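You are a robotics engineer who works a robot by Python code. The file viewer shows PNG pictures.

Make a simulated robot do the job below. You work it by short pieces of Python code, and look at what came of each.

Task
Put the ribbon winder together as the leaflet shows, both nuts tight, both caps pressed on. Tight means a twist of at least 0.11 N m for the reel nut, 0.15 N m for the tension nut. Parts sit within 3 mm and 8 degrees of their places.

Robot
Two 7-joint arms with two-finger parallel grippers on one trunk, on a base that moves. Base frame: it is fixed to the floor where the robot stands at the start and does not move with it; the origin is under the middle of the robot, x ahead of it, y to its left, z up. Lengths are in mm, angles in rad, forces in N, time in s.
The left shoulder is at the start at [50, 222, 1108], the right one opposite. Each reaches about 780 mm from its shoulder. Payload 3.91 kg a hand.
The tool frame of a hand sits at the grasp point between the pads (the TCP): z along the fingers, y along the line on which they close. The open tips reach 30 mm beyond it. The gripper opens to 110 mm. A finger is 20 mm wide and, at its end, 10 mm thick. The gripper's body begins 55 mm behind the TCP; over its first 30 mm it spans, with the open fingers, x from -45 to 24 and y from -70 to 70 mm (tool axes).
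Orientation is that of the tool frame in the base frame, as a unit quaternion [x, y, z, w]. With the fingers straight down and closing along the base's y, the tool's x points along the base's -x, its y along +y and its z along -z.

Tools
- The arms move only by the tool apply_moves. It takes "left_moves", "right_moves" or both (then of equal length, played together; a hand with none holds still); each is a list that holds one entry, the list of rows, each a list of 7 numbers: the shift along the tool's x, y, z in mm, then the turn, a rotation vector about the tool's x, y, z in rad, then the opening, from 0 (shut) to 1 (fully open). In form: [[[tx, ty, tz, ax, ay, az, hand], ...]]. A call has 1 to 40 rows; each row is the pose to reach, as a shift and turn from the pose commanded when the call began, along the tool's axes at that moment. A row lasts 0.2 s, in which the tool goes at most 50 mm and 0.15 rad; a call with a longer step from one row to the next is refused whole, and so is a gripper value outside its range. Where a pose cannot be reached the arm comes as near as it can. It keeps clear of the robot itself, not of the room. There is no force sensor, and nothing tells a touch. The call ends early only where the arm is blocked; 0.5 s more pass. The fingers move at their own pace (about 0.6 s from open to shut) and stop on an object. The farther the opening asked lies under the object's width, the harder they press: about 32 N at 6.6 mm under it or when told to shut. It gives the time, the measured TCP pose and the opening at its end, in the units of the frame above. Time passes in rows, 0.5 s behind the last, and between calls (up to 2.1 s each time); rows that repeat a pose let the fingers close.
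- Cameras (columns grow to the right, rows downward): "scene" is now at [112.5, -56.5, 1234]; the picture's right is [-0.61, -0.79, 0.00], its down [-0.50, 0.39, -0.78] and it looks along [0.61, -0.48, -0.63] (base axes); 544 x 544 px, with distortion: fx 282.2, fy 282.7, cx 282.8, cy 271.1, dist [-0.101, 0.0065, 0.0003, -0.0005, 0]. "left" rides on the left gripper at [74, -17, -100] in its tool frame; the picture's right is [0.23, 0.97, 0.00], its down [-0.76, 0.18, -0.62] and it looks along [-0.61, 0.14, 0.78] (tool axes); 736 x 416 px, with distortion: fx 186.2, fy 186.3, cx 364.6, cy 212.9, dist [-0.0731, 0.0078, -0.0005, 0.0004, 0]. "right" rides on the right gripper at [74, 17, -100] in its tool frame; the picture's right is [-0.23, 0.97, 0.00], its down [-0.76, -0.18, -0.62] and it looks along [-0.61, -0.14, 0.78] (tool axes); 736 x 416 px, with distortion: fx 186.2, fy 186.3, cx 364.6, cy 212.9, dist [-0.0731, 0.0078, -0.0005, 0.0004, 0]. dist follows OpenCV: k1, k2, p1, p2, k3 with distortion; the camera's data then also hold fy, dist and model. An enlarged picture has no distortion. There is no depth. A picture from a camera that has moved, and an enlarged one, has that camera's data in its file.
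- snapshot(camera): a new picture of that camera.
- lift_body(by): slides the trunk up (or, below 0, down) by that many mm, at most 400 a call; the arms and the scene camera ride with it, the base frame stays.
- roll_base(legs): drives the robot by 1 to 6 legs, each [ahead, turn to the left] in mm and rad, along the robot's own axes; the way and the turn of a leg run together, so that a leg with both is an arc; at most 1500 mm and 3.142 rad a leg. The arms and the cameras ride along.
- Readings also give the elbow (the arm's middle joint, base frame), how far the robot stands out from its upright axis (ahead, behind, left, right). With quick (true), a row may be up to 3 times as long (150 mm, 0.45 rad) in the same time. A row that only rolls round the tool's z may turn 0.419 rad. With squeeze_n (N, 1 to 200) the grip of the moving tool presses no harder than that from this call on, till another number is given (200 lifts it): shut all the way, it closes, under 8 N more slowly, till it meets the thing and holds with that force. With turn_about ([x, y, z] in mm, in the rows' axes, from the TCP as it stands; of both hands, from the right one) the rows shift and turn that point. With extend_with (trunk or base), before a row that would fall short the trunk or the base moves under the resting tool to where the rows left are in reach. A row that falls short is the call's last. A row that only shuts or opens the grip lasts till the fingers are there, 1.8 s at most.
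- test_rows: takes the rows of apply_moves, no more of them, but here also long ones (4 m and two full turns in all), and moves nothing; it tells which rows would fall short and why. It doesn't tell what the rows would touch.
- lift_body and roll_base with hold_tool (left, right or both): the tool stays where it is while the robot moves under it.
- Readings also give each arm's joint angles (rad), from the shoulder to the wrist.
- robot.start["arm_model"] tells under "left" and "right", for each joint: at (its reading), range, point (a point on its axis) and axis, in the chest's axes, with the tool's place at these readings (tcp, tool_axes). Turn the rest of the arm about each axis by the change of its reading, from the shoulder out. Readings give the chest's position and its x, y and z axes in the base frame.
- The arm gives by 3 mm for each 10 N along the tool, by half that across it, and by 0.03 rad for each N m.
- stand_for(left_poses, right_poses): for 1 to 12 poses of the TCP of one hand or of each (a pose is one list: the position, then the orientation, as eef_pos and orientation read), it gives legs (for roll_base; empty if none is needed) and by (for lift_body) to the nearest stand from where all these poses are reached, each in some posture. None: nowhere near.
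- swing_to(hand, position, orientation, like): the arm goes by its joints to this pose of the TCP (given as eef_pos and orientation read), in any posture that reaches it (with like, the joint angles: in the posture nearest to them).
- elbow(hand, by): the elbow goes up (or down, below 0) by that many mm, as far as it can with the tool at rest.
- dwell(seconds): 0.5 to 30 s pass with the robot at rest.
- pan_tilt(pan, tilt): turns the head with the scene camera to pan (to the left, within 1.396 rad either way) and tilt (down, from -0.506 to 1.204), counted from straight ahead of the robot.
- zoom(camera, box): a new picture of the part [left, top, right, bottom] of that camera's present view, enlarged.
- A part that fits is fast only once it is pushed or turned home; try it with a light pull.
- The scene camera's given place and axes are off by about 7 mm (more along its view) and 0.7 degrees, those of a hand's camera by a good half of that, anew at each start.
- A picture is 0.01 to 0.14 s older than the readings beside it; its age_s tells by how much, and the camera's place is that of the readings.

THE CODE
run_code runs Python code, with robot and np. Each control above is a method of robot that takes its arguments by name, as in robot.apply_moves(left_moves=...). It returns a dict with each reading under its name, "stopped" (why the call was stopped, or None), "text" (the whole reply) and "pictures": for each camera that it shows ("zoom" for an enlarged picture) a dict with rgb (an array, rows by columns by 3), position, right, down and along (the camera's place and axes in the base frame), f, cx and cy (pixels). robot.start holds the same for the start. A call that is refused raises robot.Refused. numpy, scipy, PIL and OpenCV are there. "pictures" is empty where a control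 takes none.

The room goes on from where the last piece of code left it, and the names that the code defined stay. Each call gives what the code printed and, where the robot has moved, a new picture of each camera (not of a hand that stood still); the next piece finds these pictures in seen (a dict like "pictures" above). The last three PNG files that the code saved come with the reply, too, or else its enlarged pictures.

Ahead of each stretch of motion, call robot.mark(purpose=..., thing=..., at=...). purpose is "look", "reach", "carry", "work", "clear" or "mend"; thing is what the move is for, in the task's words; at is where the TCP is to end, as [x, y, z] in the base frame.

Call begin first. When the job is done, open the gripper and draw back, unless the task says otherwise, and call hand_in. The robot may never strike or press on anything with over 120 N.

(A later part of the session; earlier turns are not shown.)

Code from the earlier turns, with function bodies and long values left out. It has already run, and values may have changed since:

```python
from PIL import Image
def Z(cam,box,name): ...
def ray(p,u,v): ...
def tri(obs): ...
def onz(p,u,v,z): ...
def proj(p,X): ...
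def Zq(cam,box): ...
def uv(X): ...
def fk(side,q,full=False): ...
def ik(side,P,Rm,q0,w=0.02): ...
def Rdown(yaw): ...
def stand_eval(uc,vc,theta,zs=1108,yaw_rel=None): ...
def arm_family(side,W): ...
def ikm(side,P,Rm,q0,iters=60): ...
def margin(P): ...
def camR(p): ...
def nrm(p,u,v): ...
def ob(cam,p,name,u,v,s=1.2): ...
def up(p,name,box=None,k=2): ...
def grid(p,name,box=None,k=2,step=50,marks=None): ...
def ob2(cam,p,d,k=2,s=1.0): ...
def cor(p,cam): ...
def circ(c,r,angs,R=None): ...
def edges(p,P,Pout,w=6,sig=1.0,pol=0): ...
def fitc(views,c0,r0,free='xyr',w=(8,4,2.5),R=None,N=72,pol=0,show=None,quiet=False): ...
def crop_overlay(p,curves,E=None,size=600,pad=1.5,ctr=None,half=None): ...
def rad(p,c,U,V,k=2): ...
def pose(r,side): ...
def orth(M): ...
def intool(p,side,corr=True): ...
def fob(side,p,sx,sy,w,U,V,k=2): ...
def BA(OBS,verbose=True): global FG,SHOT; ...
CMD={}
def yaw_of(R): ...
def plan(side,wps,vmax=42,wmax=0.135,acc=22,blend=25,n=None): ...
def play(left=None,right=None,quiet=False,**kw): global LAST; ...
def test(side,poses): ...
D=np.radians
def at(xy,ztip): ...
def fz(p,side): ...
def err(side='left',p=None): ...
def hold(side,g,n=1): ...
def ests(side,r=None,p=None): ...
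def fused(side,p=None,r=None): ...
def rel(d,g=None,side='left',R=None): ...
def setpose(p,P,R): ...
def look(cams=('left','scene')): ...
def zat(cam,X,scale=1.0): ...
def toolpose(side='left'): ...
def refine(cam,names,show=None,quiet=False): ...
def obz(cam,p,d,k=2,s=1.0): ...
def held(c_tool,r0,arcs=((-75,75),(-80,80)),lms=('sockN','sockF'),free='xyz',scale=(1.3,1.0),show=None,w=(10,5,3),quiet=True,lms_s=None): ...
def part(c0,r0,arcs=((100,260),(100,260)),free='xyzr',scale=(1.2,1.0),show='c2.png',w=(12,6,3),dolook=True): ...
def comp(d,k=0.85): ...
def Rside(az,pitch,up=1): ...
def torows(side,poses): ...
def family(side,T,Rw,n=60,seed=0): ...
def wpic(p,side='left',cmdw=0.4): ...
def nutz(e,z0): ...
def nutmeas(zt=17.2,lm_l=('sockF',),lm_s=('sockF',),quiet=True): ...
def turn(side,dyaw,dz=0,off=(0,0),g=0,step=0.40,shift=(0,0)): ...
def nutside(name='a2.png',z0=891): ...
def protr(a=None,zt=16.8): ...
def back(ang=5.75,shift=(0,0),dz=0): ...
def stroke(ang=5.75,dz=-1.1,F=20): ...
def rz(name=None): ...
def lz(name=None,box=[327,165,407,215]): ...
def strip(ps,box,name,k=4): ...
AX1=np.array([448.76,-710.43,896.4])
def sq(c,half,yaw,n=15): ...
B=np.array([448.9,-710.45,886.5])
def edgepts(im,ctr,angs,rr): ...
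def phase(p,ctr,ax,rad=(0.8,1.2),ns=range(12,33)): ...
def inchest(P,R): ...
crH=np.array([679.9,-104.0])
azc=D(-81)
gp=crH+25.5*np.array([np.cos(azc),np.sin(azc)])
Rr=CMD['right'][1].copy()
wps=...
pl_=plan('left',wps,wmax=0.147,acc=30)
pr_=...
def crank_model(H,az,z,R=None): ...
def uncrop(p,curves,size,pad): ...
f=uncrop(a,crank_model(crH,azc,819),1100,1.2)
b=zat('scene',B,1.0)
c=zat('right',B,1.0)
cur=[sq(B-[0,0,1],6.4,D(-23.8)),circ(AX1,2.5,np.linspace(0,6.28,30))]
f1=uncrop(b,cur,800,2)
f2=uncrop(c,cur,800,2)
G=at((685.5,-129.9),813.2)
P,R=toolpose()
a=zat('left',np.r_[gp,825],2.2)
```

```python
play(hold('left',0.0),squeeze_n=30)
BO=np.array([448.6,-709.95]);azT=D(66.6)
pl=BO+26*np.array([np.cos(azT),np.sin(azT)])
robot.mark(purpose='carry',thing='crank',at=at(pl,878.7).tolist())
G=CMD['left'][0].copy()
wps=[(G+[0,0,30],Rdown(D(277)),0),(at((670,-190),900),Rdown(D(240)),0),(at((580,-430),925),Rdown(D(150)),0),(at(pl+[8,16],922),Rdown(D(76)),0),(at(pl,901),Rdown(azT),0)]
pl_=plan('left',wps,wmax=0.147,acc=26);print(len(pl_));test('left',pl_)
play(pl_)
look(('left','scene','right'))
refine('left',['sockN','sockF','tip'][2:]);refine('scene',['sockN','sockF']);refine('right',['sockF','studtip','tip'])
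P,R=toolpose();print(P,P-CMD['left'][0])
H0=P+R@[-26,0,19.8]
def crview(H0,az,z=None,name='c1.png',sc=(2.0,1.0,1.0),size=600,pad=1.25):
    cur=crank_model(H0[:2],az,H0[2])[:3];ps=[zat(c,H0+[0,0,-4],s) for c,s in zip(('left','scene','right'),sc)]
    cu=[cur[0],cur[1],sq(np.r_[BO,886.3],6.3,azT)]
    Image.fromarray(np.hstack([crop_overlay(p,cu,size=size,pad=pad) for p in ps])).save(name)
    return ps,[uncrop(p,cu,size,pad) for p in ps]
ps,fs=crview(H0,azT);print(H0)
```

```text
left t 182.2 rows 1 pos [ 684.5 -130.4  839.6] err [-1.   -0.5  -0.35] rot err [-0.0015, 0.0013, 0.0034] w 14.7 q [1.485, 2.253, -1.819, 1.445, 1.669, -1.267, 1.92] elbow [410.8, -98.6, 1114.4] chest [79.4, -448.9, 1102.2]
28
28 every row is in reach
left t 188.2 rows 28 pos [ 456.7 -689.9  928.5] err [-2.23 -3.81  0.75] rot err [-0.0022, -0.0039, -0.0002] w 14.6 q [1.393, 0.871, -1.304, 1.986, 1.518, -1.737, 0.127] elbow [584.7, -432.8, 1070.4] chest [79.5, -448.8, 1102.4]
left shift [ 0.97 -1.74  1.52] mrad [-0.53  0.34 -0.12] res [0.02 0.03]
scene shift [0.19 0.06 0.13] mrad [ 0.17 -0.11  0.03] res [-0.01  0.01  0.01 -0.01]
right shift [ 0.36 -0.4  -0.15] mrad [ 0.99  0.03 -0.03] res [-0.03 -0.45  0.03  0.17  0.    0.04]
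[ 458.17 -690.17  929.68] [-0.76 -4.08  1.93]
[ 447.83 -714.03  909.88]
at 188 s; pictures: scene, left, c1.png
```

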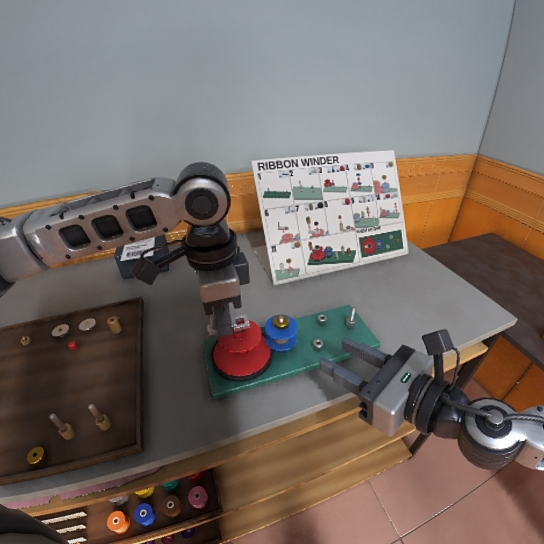

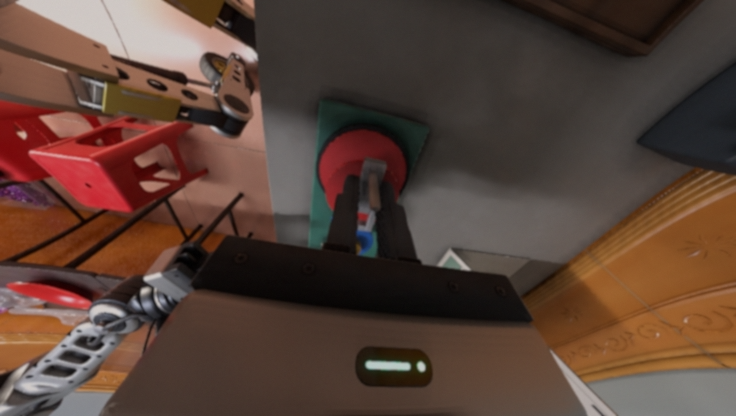

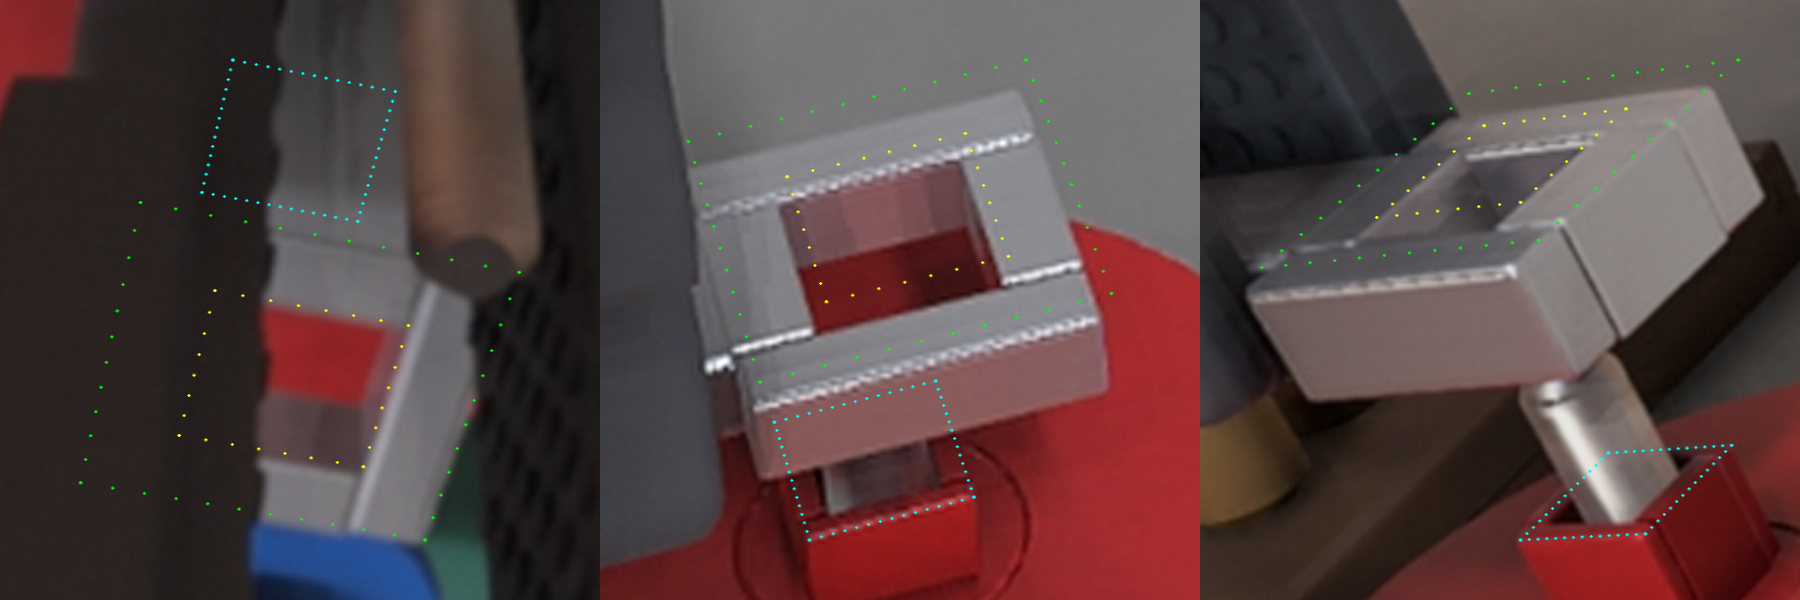

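```python
def crfit(ps,fs,prs):
    out={}
    for nm,(s,r_) in prs.items():
        X,e=tri([(ps[1],*fs[1](s[0]-600,s[1])),(ps[2],*fs[2](r_[0]-1200,r_[1]))]);out[nm]=X
        d=X-np.r_[BO,886.3];e_=np.array([np.cos(azT),np.sin(azT),0]);n_=np.array([-e_[1],e_[0],0])
        print(nm,X,e,'e,n,z',np.round([d@e_,d@n_,d[2]],2))
    return out
o=crfit(ps,fs,{'NLt':((755,410),(1250,297)),'NRt':((1098,322),(1515,272)),'FRt':((1018,90),(1712,88)),'NLb':((765,480),(1310,402)),'NRb':((1108,390),(1578,378)),'hFR':((962,160),(1597,140)),'hFL':((781,205),(1468,160))})
```

```text
NLt [ 439.93 -695.59  908.72] [0.07, 0.07] e,n,z [ 9.74 13.66 22.42]
NRt [ 429.75 -718.72  908.86] [0.15, 0.15] e,n,z [-15.54  13.81  22.56]
FRt [ 452.9  -729.05  909.18] [0.05, 0.05] e,n,z [-15.82 -11.53  22.88]
NLb [ 439.77 -695.48  901.46] [0.21, 0.21] e,n,z [ 9.77 13.85 15.16]
NRb [ 429.75 -719.06  901.57] [0.13, 0.13] e,n,z [-15.85  13.68  15.27]
hFR [ 449.26 -721.    909.41] [0.35, 0.35] e,n,z [-9.88 -4.99 23.11]
hFL [ 455.44 -708.84  908.66] [0.24, 0.24] e,n,z [ 3.74 -5.83 22.36]
at 188 s; pictures: none, as the robot has not moved
```

```python
play([rel((1.1,1.0,-3)),rel((1.1,1.0,-8.5)),rel((1.1,1.0,-12))])
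look(('left','scene','right'));refine('scene',['sockN','sockF']);refine('right',['sockF','studtip','tip'])
H0=np.r_[BO,896.7];ps,fs=crview(H0,azT)
```

```text
left t 189.1 rows 3 pos [ 459.3 -685.7  916.2] err [-0.73 -0.61  0.45] rot err [-0.0006, -0.0028, 0.0025] w 14.6 q [1.37, 0.883, -1.312, 1.991, 1.494, -1.714, 0.12] elbow [584.7, -432.2, 1070.3] chest [79.5, -448.8, 1102.4]
scene shift [0.2  0.04 0.13] mrad [ 0.18 -0.14  0.01] res [-0.    0.01 -0.   -0.01]
right shift [ 0.35 -0.25 -0.08] mrad [ 0.82  0.13 -0.44] res [-0.04 -0.48  0.04  0.13 -0.    0.08]
at 189 s; pictures: scene, left, c1.png
```

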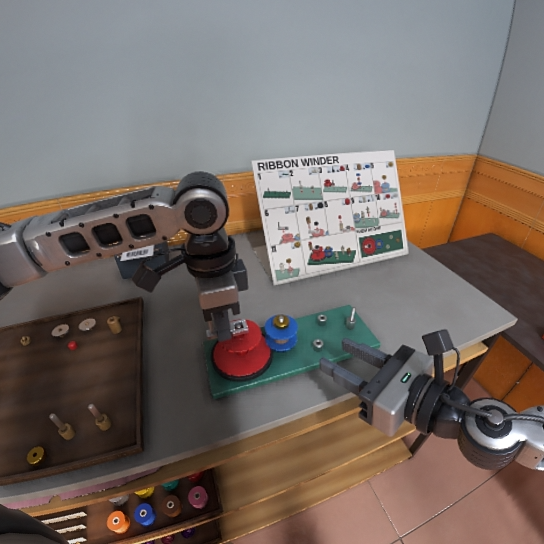

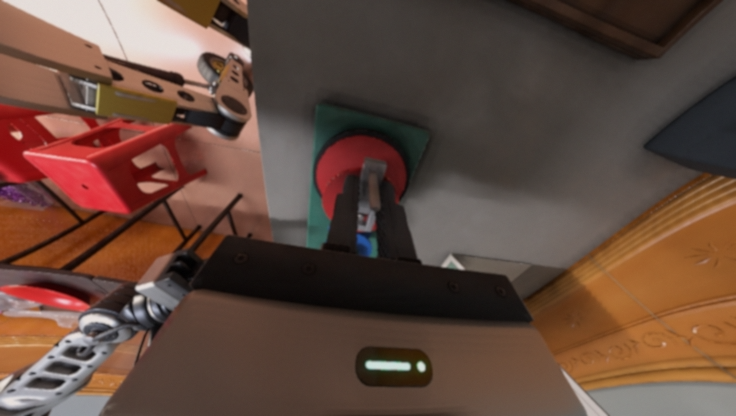

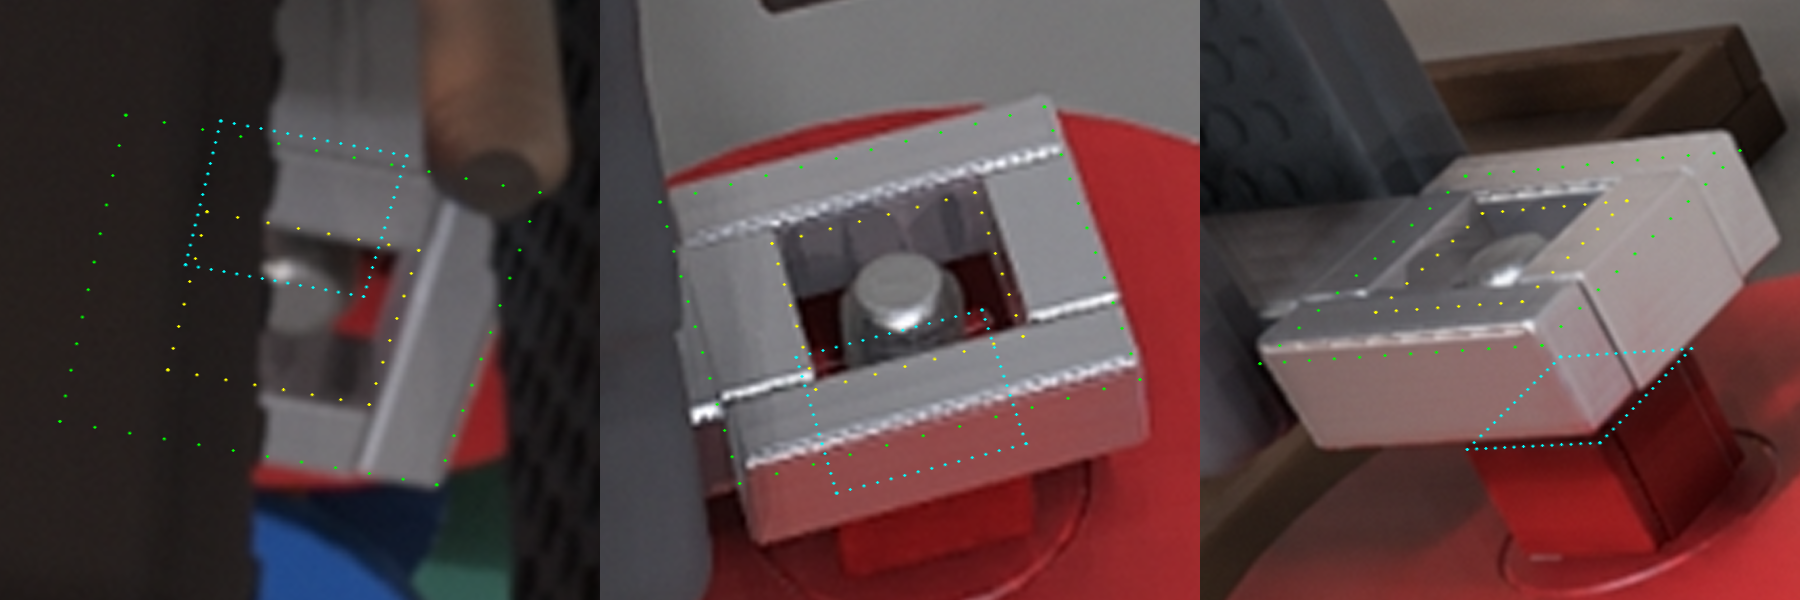

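```python
o=crfit(ps,fs,{'NLt':((746,466),(1261,348)),'NRt':((1136,363),(1533,326)),'FRt':((1050,96),(1730,131)),'NLb':((757,545),(1320,447)),'NRb':((1148,438),(1598,428)),'hFR':((984,180),(1608,191)),'hFL':((779,228),(1479,201)),'bossNLb':((845,577),(1528,553)),'bossNRb':((1033,530),(1660,550))})
# bigger views
cu=[crank_model(BO,azT,897.3)[0],sq(np.r_[BO,877.7],6.3,azT)]
Image.fromarray(np.hstack([crop_overlay(p,cu,size=900,pad=1.1) for p in ps[1:]])).save('c2.png')
f2s=[uncrop(p,cu,900,1.1) for p in ps]
```

```text
NLt [ 441.94 -693.55  897.59] [0.04, 0.04] e,n,z [12.4  12.63 11.29]
NRt [ 431.79 -716.75  897.88] [0.04, 0.04] e,n,z [-12.91  12.73  11.58]
FRt [ 454.7  -727.19  898.17] [0.08, 0.08] e,n,z [-13.4  -12.44  11.87]
NLb [ 441.82 -693.46  890.44] [0.03, 0.03] e,n,z [12.44 12.77  4.14]
NRb [ 431.94 -717.22  890.53] [0.02, 0.02] e,n,z [-13.29  12.41   4.23]
hFR [ 450.82 -718.78  898.35] [0.39, 0.39] e,n,z [-7.22 -5.54 12.05]
hFL [ 457.26 -706.9   897.71] [0.17, 0.17] e,n,z [ 6.24 -6.74 11.41]
bossNLb [ 445.55 -701.6   878.05] [0.01, 0.01] e,n,z [ 6.45  6.11 -8.25]
bossNRb [ 440.53 -713.2   877.88] [0.05, 0.05] e,n,z [-6.19  6.11 -8.42]
at 189 s; pictures: c2.png
```

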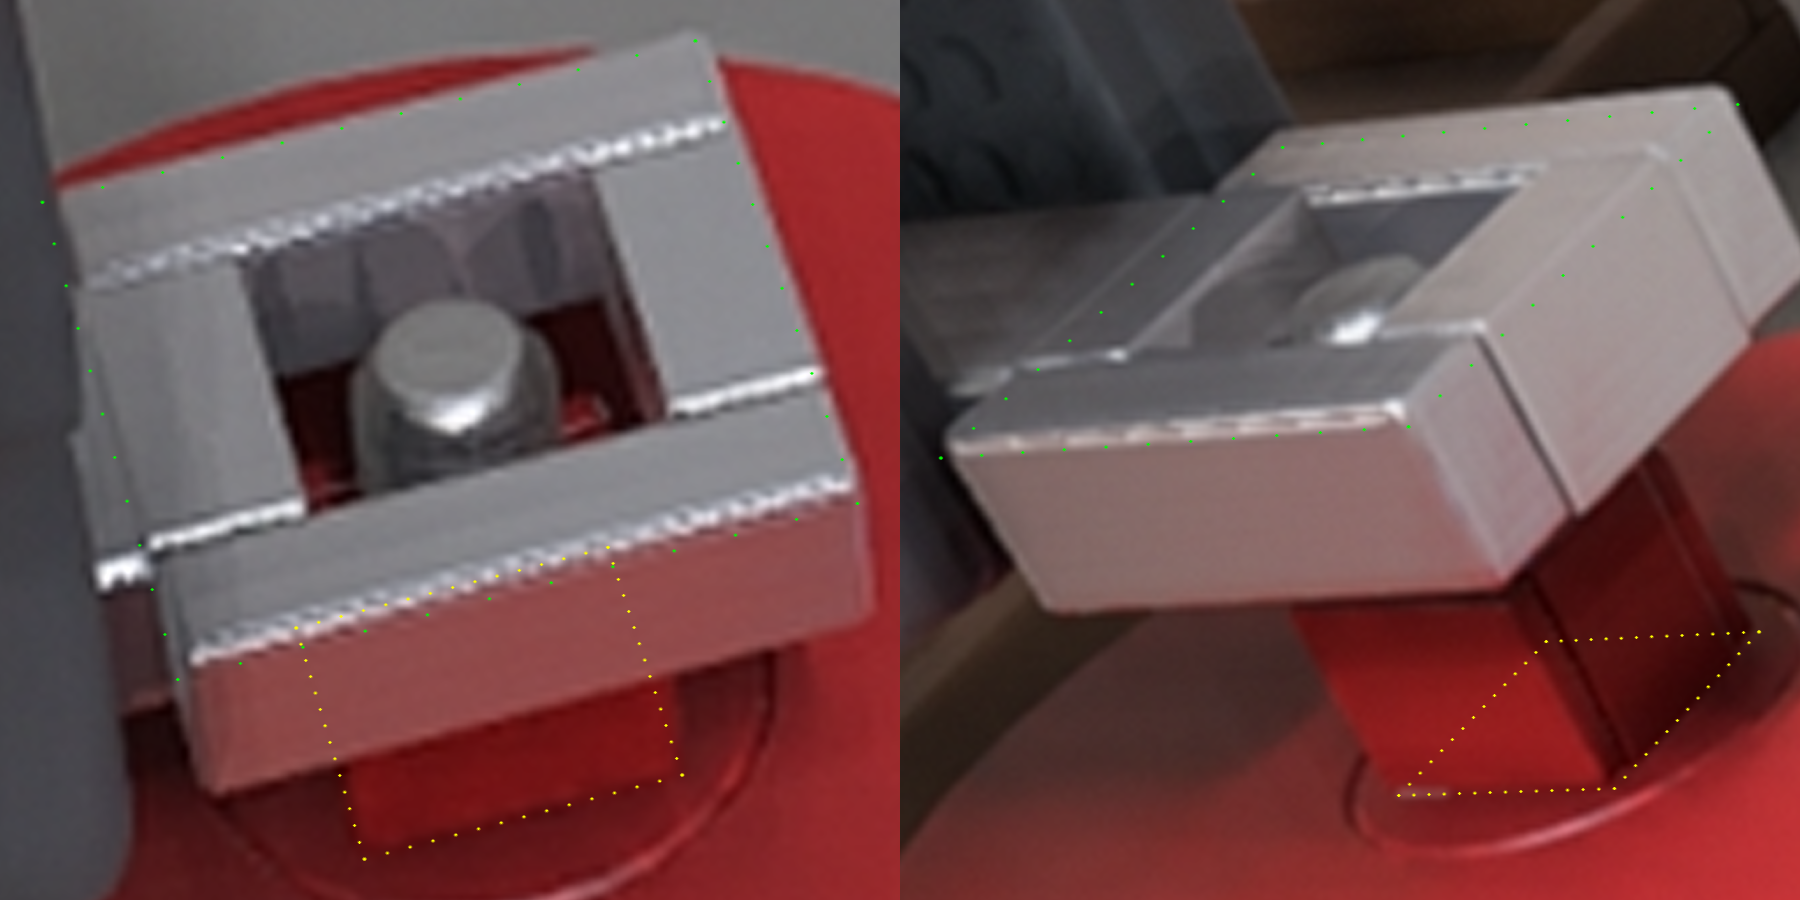

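```python
play([rel((0.35,0.35,-2.5)),rel((0.35,0.35,-5)),rel((0.35,0.35,-7))])
look(('left','scene','right'));refine('scene',['sockN','sockF']);refine('right',['sockF','studtip','tip'])
H0=np.r_[BO,890.9];ps,fs=crview(H0,azT)
```

```text
left t 189.9 rows 3 pos [ 458.3 -684.5  914. ] err [-2.08  0.24  5.25] rot err [-0.0061, -0.0016, -0.0002] w 14.6 q [1.358, 0.888, -1.314, 1.993, 1.484, -1.702, 0.115] elbow [582.4, -424.3, 1068.3] chest [79.0, -448.5, 1102.6]
scene shift [ 0.23 -0.01  0.05] mrad [ 0.08 -0.1   0.05] res [-0.01 -0.02  0.01  0.02]
right shift [ 0.28 -0.52 -0.  ] mrad [ 0.87  0.21 -0.34] res [-0.03 -0.45  0.04  0.13 -0.    0.07]
at 190 s; pictures: scene, left, c1.png
```

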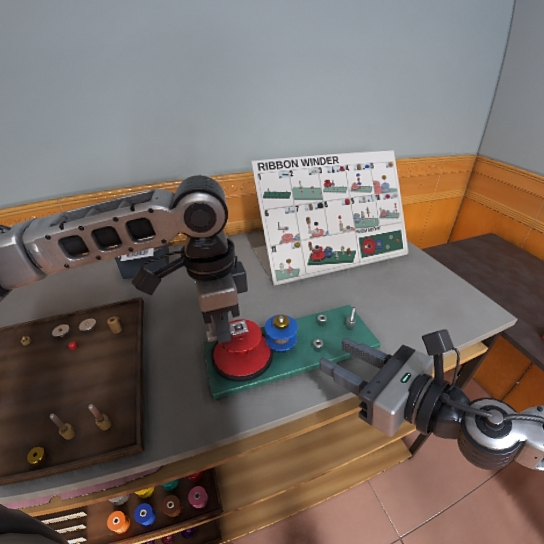

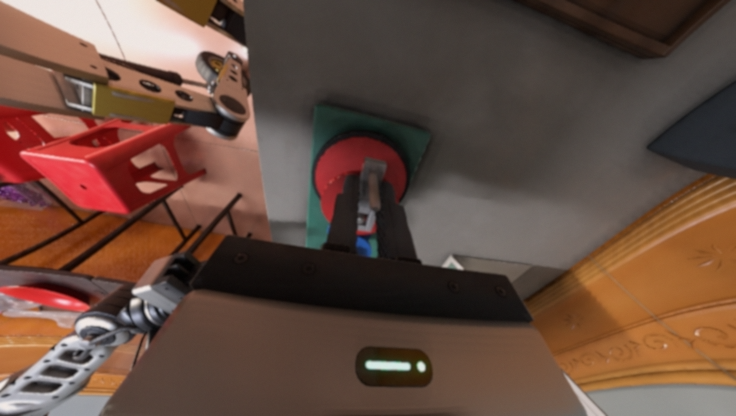

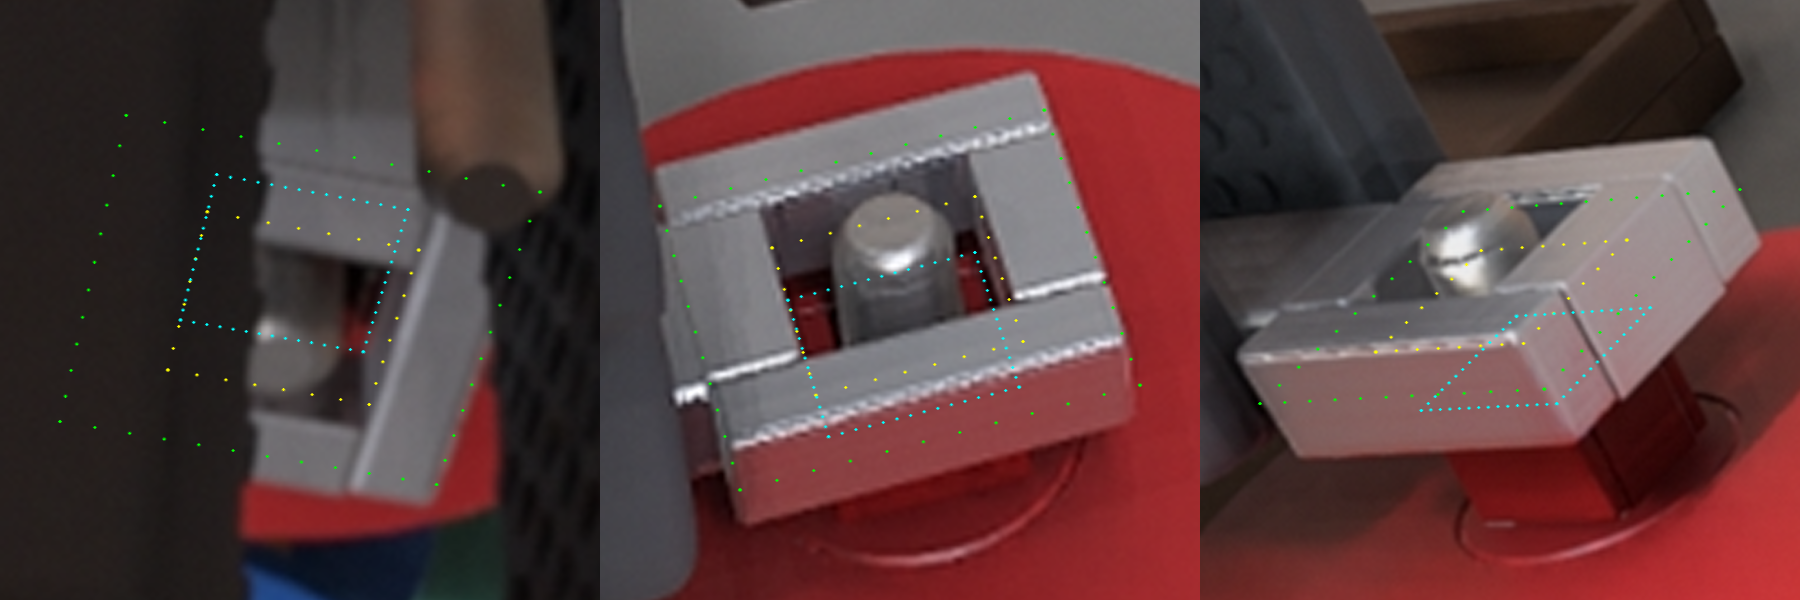

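```python
o=crfit(ps,fs,{'NLt':((732,446),(1242,358)),'NRt':((1120,341),(1514,336)),'FRt':((1034,71),(1708,138)),'NLb':((744,525),(1300,458)),'NRb':((1133,418),(1578,442)),'hFR':((968,155),(1590,196)),'bossNLb':((838,522),(1485,520)),'bossNRb':((1026,474),(1617,515))})
P,R=toolpose();print(P,P-CMD['left'][0])
cu=[crank_model(BO,azT,894.5)[1],sq(np.r_[BO,886.3],6.3,azT)]
Image.fromarray(np.hstack([crop_overlay(p,cu,size=900,pad=1.2) for p in ps[:2]])).save('c2.png')
```

```text
NLt [ 442.68 -693.2   893.78] [0.12, 0.12] e,n,z [13.02 12.09  7.48]
NRt [ 432.61 -716.27  894.23] [0.12, 0.12] e,n,z [-12.15  12.16   7.93]
FRt [ 455.43 -726.61  894.64] [0.09, 0.09] e,n,z [-12.57 -12.88   8.34]
NLb [ 442.46 -693.11  886.61] [0.17, 0.17] e,n,z [13.02 12.32  0.31]
NRb [ 432.61 -716.67  886.72] [0.14, 0.14] e,n,z [-12.52  12.     0.42]
hFR [ 451.79 -718.41  894.71] [0.44, 0.44] e,n,z [-6.5  -6.29  8.41]
bossNLb [ 445.55 -701.66  877.83] [0.09, 0.09] e,n,z [ 6.4   6.1  -8.47]
bossNRb [ 440.49 -713.15  877.85] [0.02, 0.02] e,n,z [-6.16  6.17 -8.45]
[ 458.9  -685.1   912.89] [-1.48 -0.36  4.14]
at 190 s; pictures: c2.png
```

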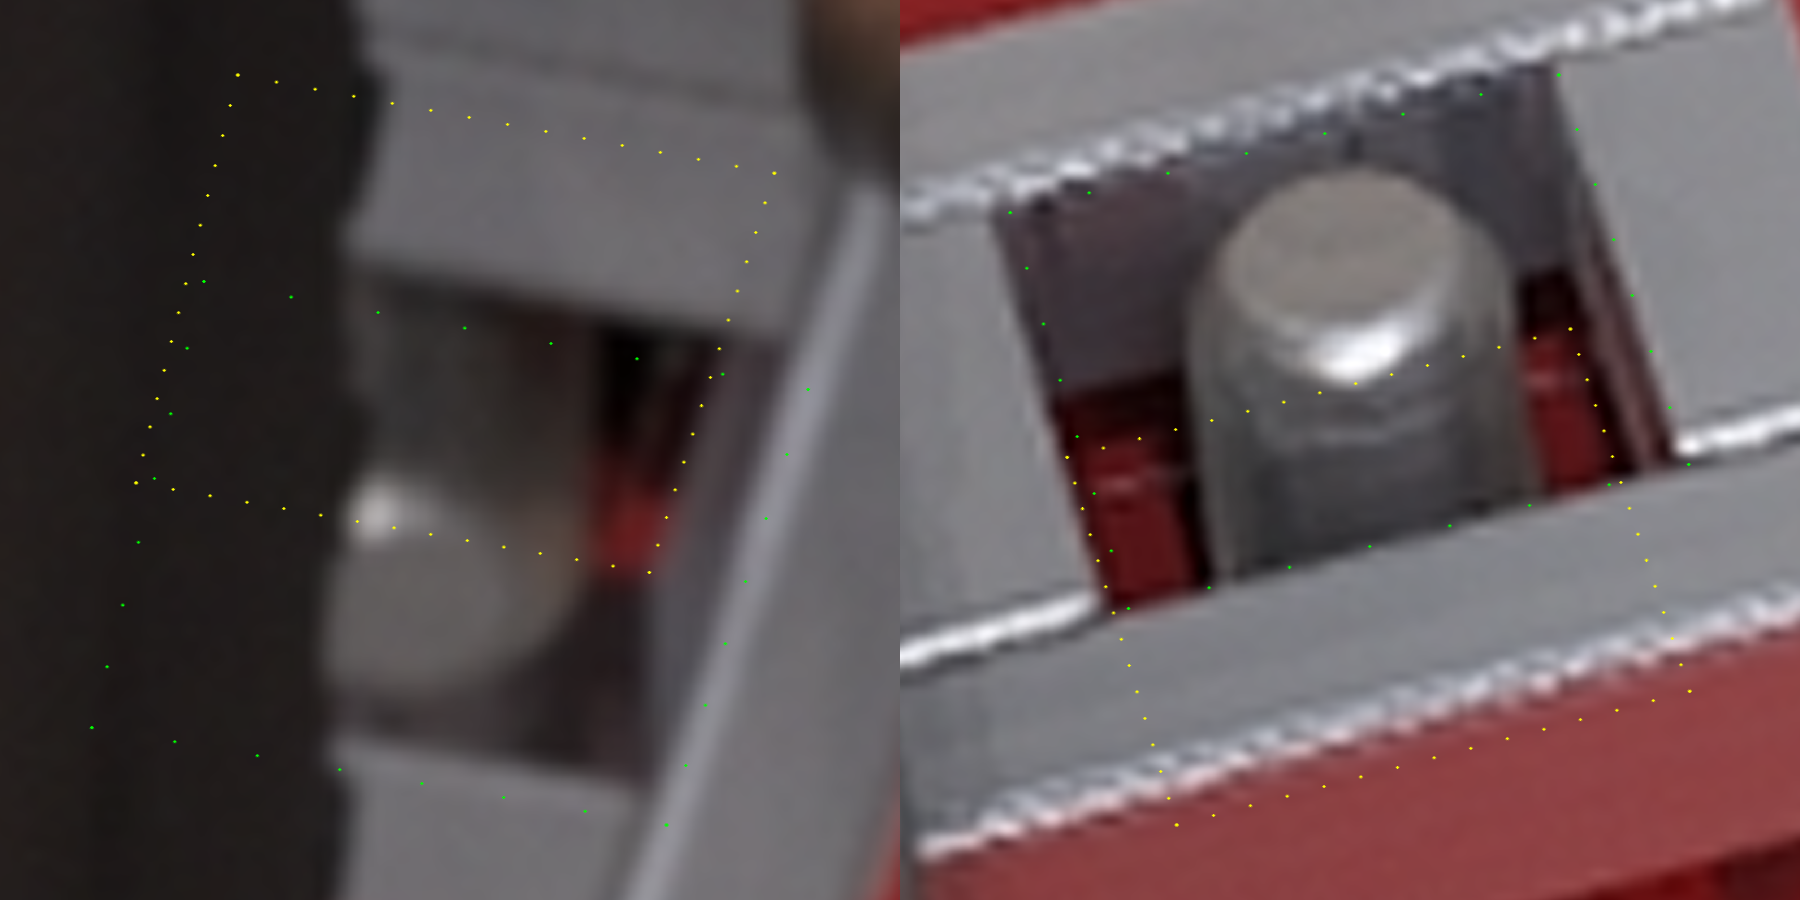

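```python
robot.mark(purpose='mend',thing='crank',at=(CMD['left'][0]+[-0.7,0.2,-5]).tolist())
play([rel((-0.3,0.1,3.2)),rel((-0.8,0.2,3.2))])
look(('left','scene','right'));refine('scene',['sockN','sockF']);refine('right',['sockF','studtip','tip'])
H0=np.r_[BO,893.9];ps,fs=crview(H0,azT)
cu=[crank_model(BO,azT,894.5)[1],sq(np.r_[BO,886.3],6.3,azT)]
Image.fromarray(np.hstack([crop_overlay(p,cu,size=900,pad=1.2) for p in ps[:2]])).save('c2.png')
```

```text
left t 190.6 rows 2 pos [ 459.4 -685.2  913.2] err [-0.18 -0.66  1.25] rot err [-0.0017, -0.0011, -0.0002] w 14.6 q [1.405, 0.894, -1.353, 1.997, 1.51, -1.693, 0.124] elbow [591.2, -428.7, 1069.7] chest [79.8, -448.5, 1099.8]
scene shift [-0.06  0.12  0.1 ] mrad [ 0.13 -0.39 -0.3 ] res [ 0.1   0.05 -0.1  -0.06]
right shift [ 0.36 -0.54 -0.55] mrad [ 0.7   0.26 -0.34] res [-0.02 -0.46  0.03  0.13  0.    0.08]
at 191 s; pictures: scene, c1.png, c2.png
```

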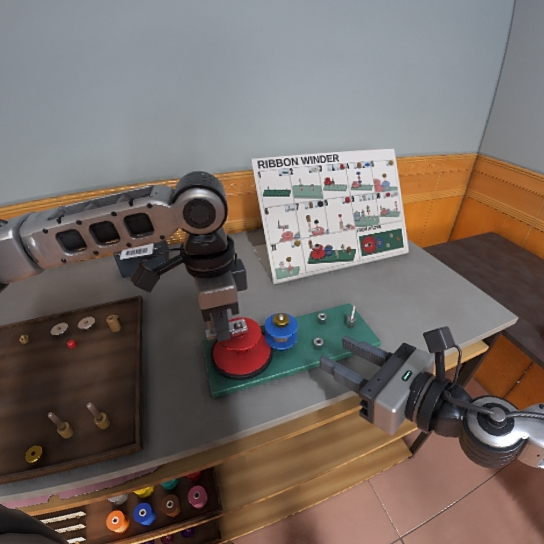

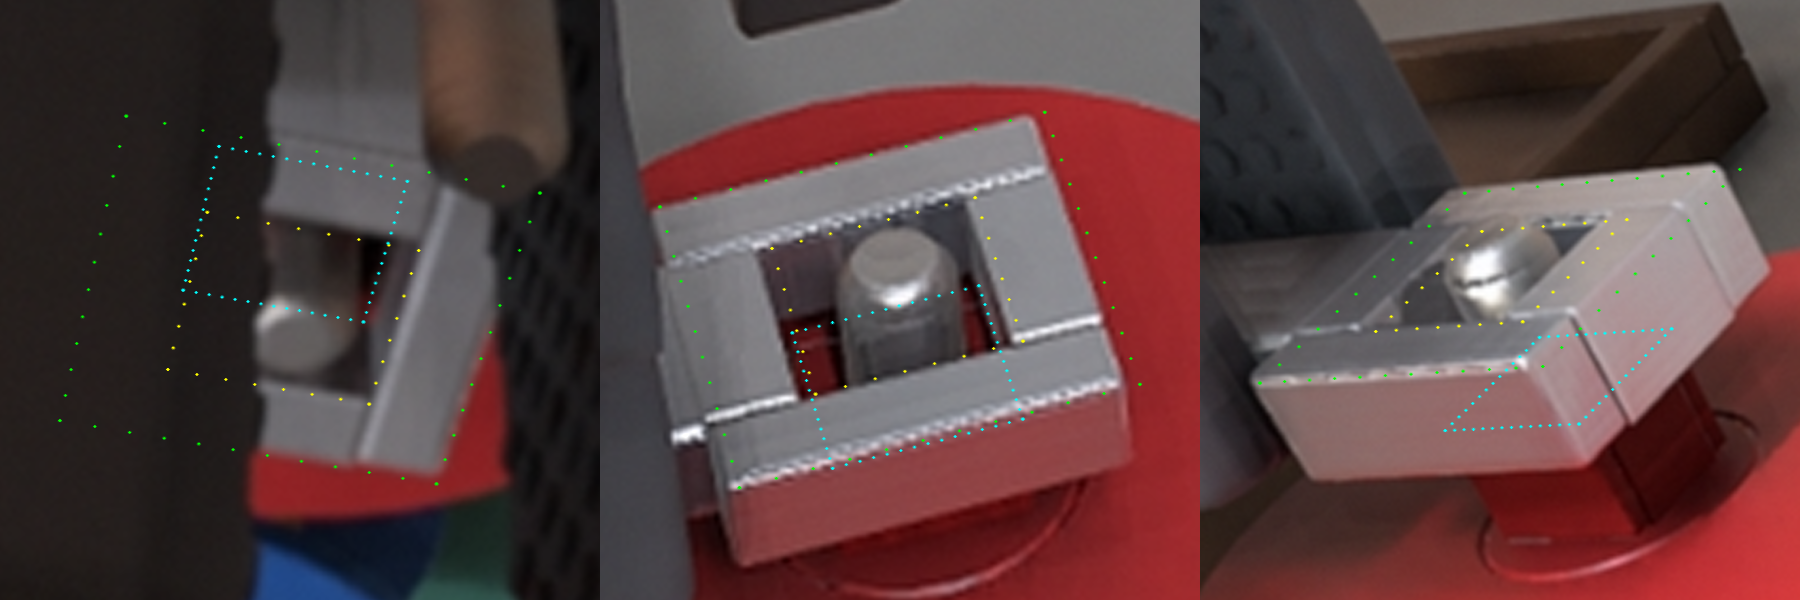

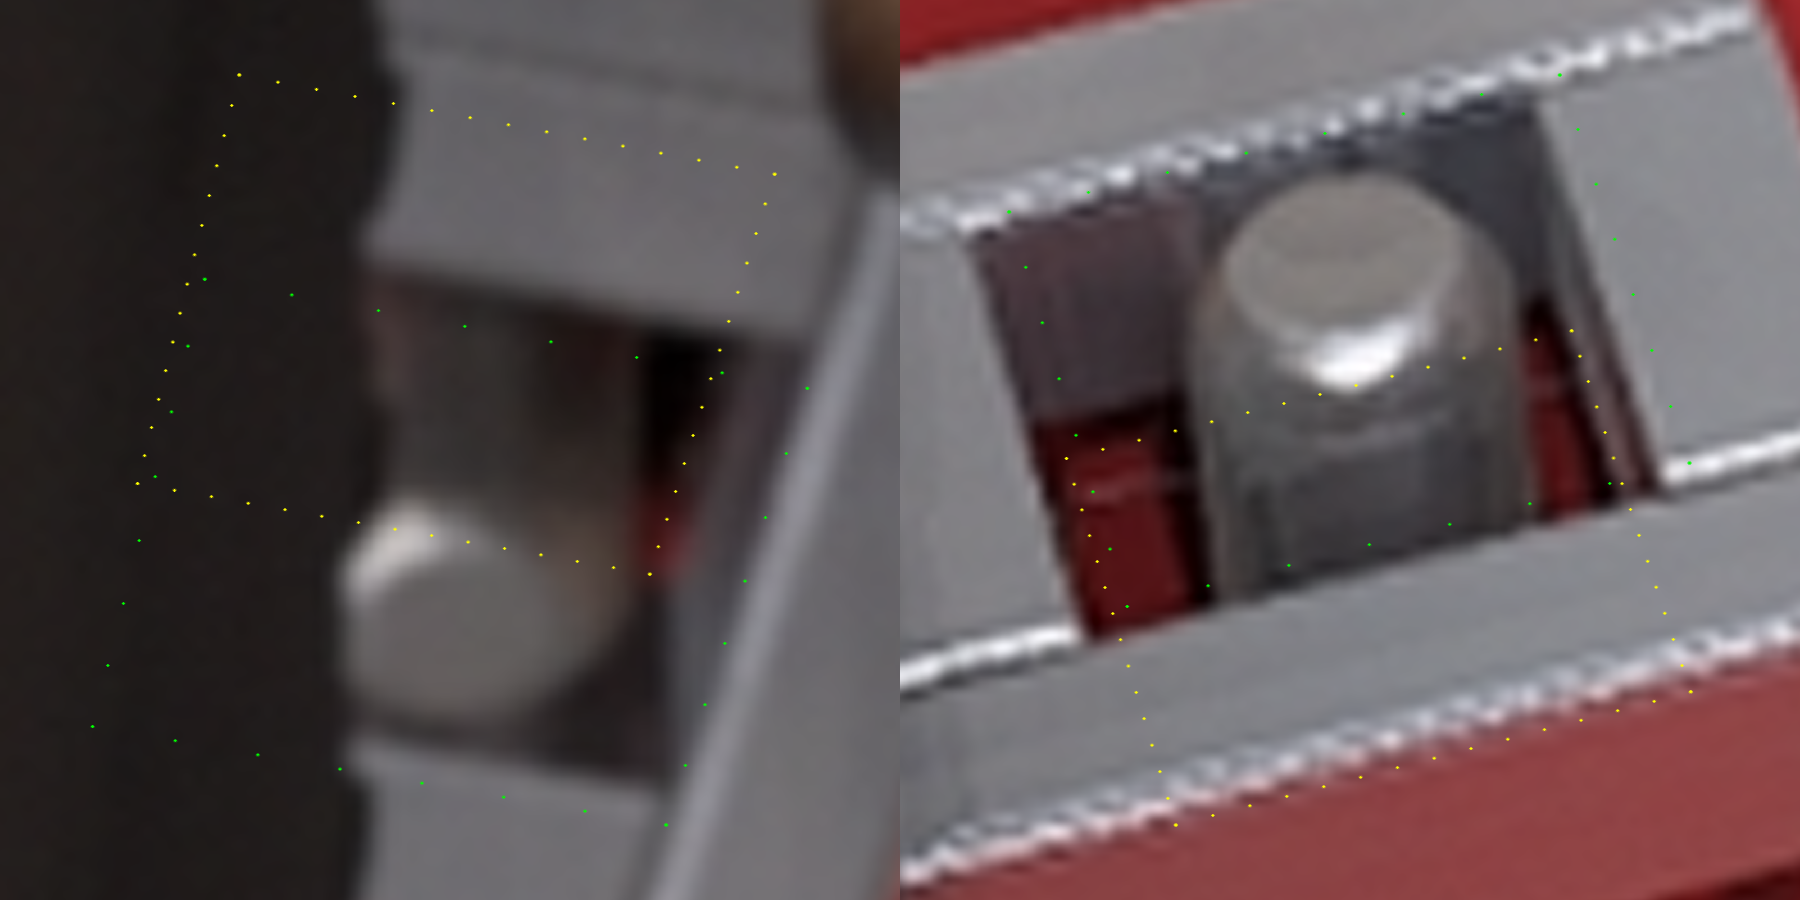

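```python
o=crfit(ps,fs,{'NLt':((729,487),(1254,382)),'NRt':((1117,382),(1524,361)),'FRt':((1030,115),(1717,163)),'NLb':((741,567),(1312,480)),'NRb':((1130,459),(1589,466)),'bossNLb':((840,552),(1508,540)),'bossNRb':((1030,505),(1641,536))})
cu2=[sq(np.r_[BO,886.3],13,azT),sq(np.r_[BO,877.7],6.3,azT)]
Image.fromarray(np.hstack([crop_overlay(p,cu2,size=900,pad=1.1) for p in ps[1:]])).save('c2.png')
```

```text
NLt [ 442.21 -692.36  893.93] [0.05, 0.05] e,n,z [13.61 12.85  7.63]
NRt [ 432.22 -715.48  894.3 ] [0.08, 0.08] e,n,z [-11.58  12.84   8.  ]
FRt [ 455.13 -725.76  894.7 ] [0.04, 0.04] e,n,z [-11.92 -12.27   8.4 ]
NLb [ 441.99 -692.26  886.78] [0.04, 0.04] e,n,z [13.61 13.09  0.48]
NRb [ 432.27 -715.92  886.74] [0.1, 0.1] e,n,z [-11.96  12.61   0.44]
bossNLb [ 445.69 -701.58  877.8 ] [0.18, 0.18] e,n,z [ 6.53  6.   -8.5 ]
bossNRb [ 440.59 -713.23  877.72] [0.1, 0.1] e,n,z [-6.19  6.05 -8.58]
at 191 s; pictures: c2.png
```

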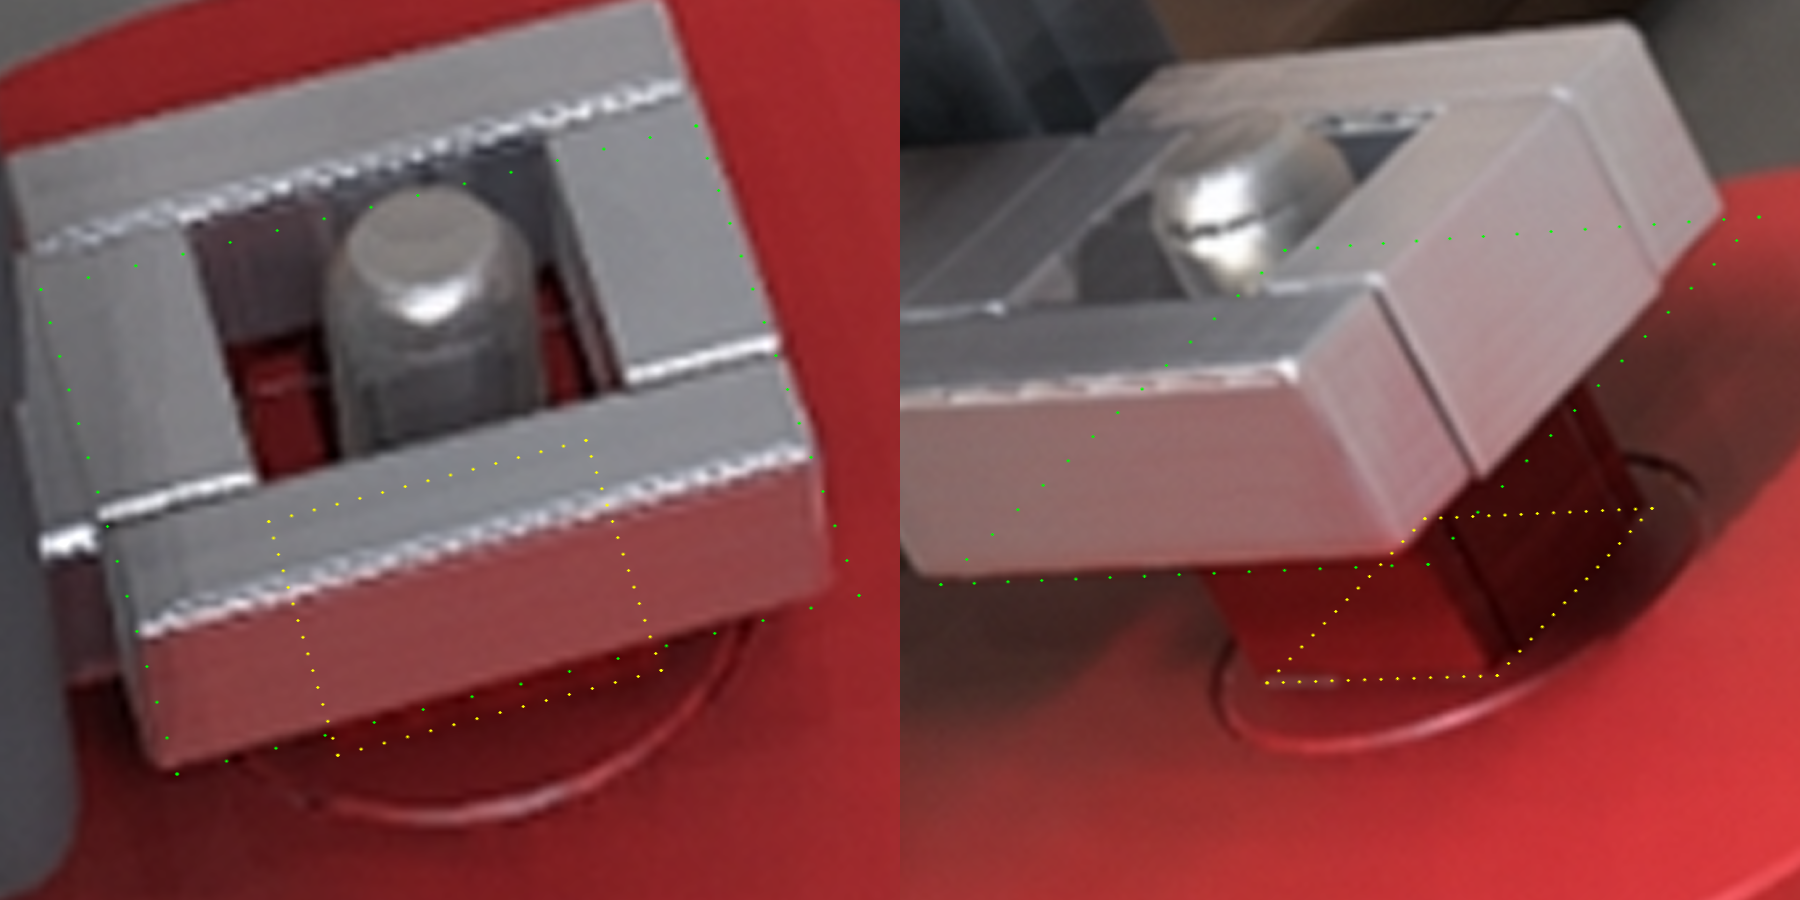

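```python
play([rel((-0.15,-0.4,-0.7)),rel((-0.3,-0.8,-1.2))])
def crlook(z):
    global ps,fs
    look(('left','scene','right'));refine('scene',['sockN','sockF'],quiet=True);refine('right',['sockF','studtip','tip'],quiet=True)
    ps,fs=crview(np.r_[BO,z],azT)
    cu=[crank_model(BO,azT,894.5)[1],sq(np.r_[BO,886.3],6.3,azT)]
    Image.fromarray(np.hstack([crop_overlay(p,cu,size=900,pad=1.2) for p in ps[:2]])).save('c2.png')
crlook(893.9)
```

```text
left t 191.1 rows 2 pos [ 459.1 -686.   911.3] err [-0.18 -0.66  0.55] rot err [0.0017, 0.0011, -0.0002] w 14.6 q [1.4, 0.887, -1.356, 1.99, 1.504, -1.689, 0.122] elbow [587.3, -428.0, 1071.6] chest [79.8, -448.6, 1100.0]
at 191 s; pictures: scene, c1.png, c2.png
```

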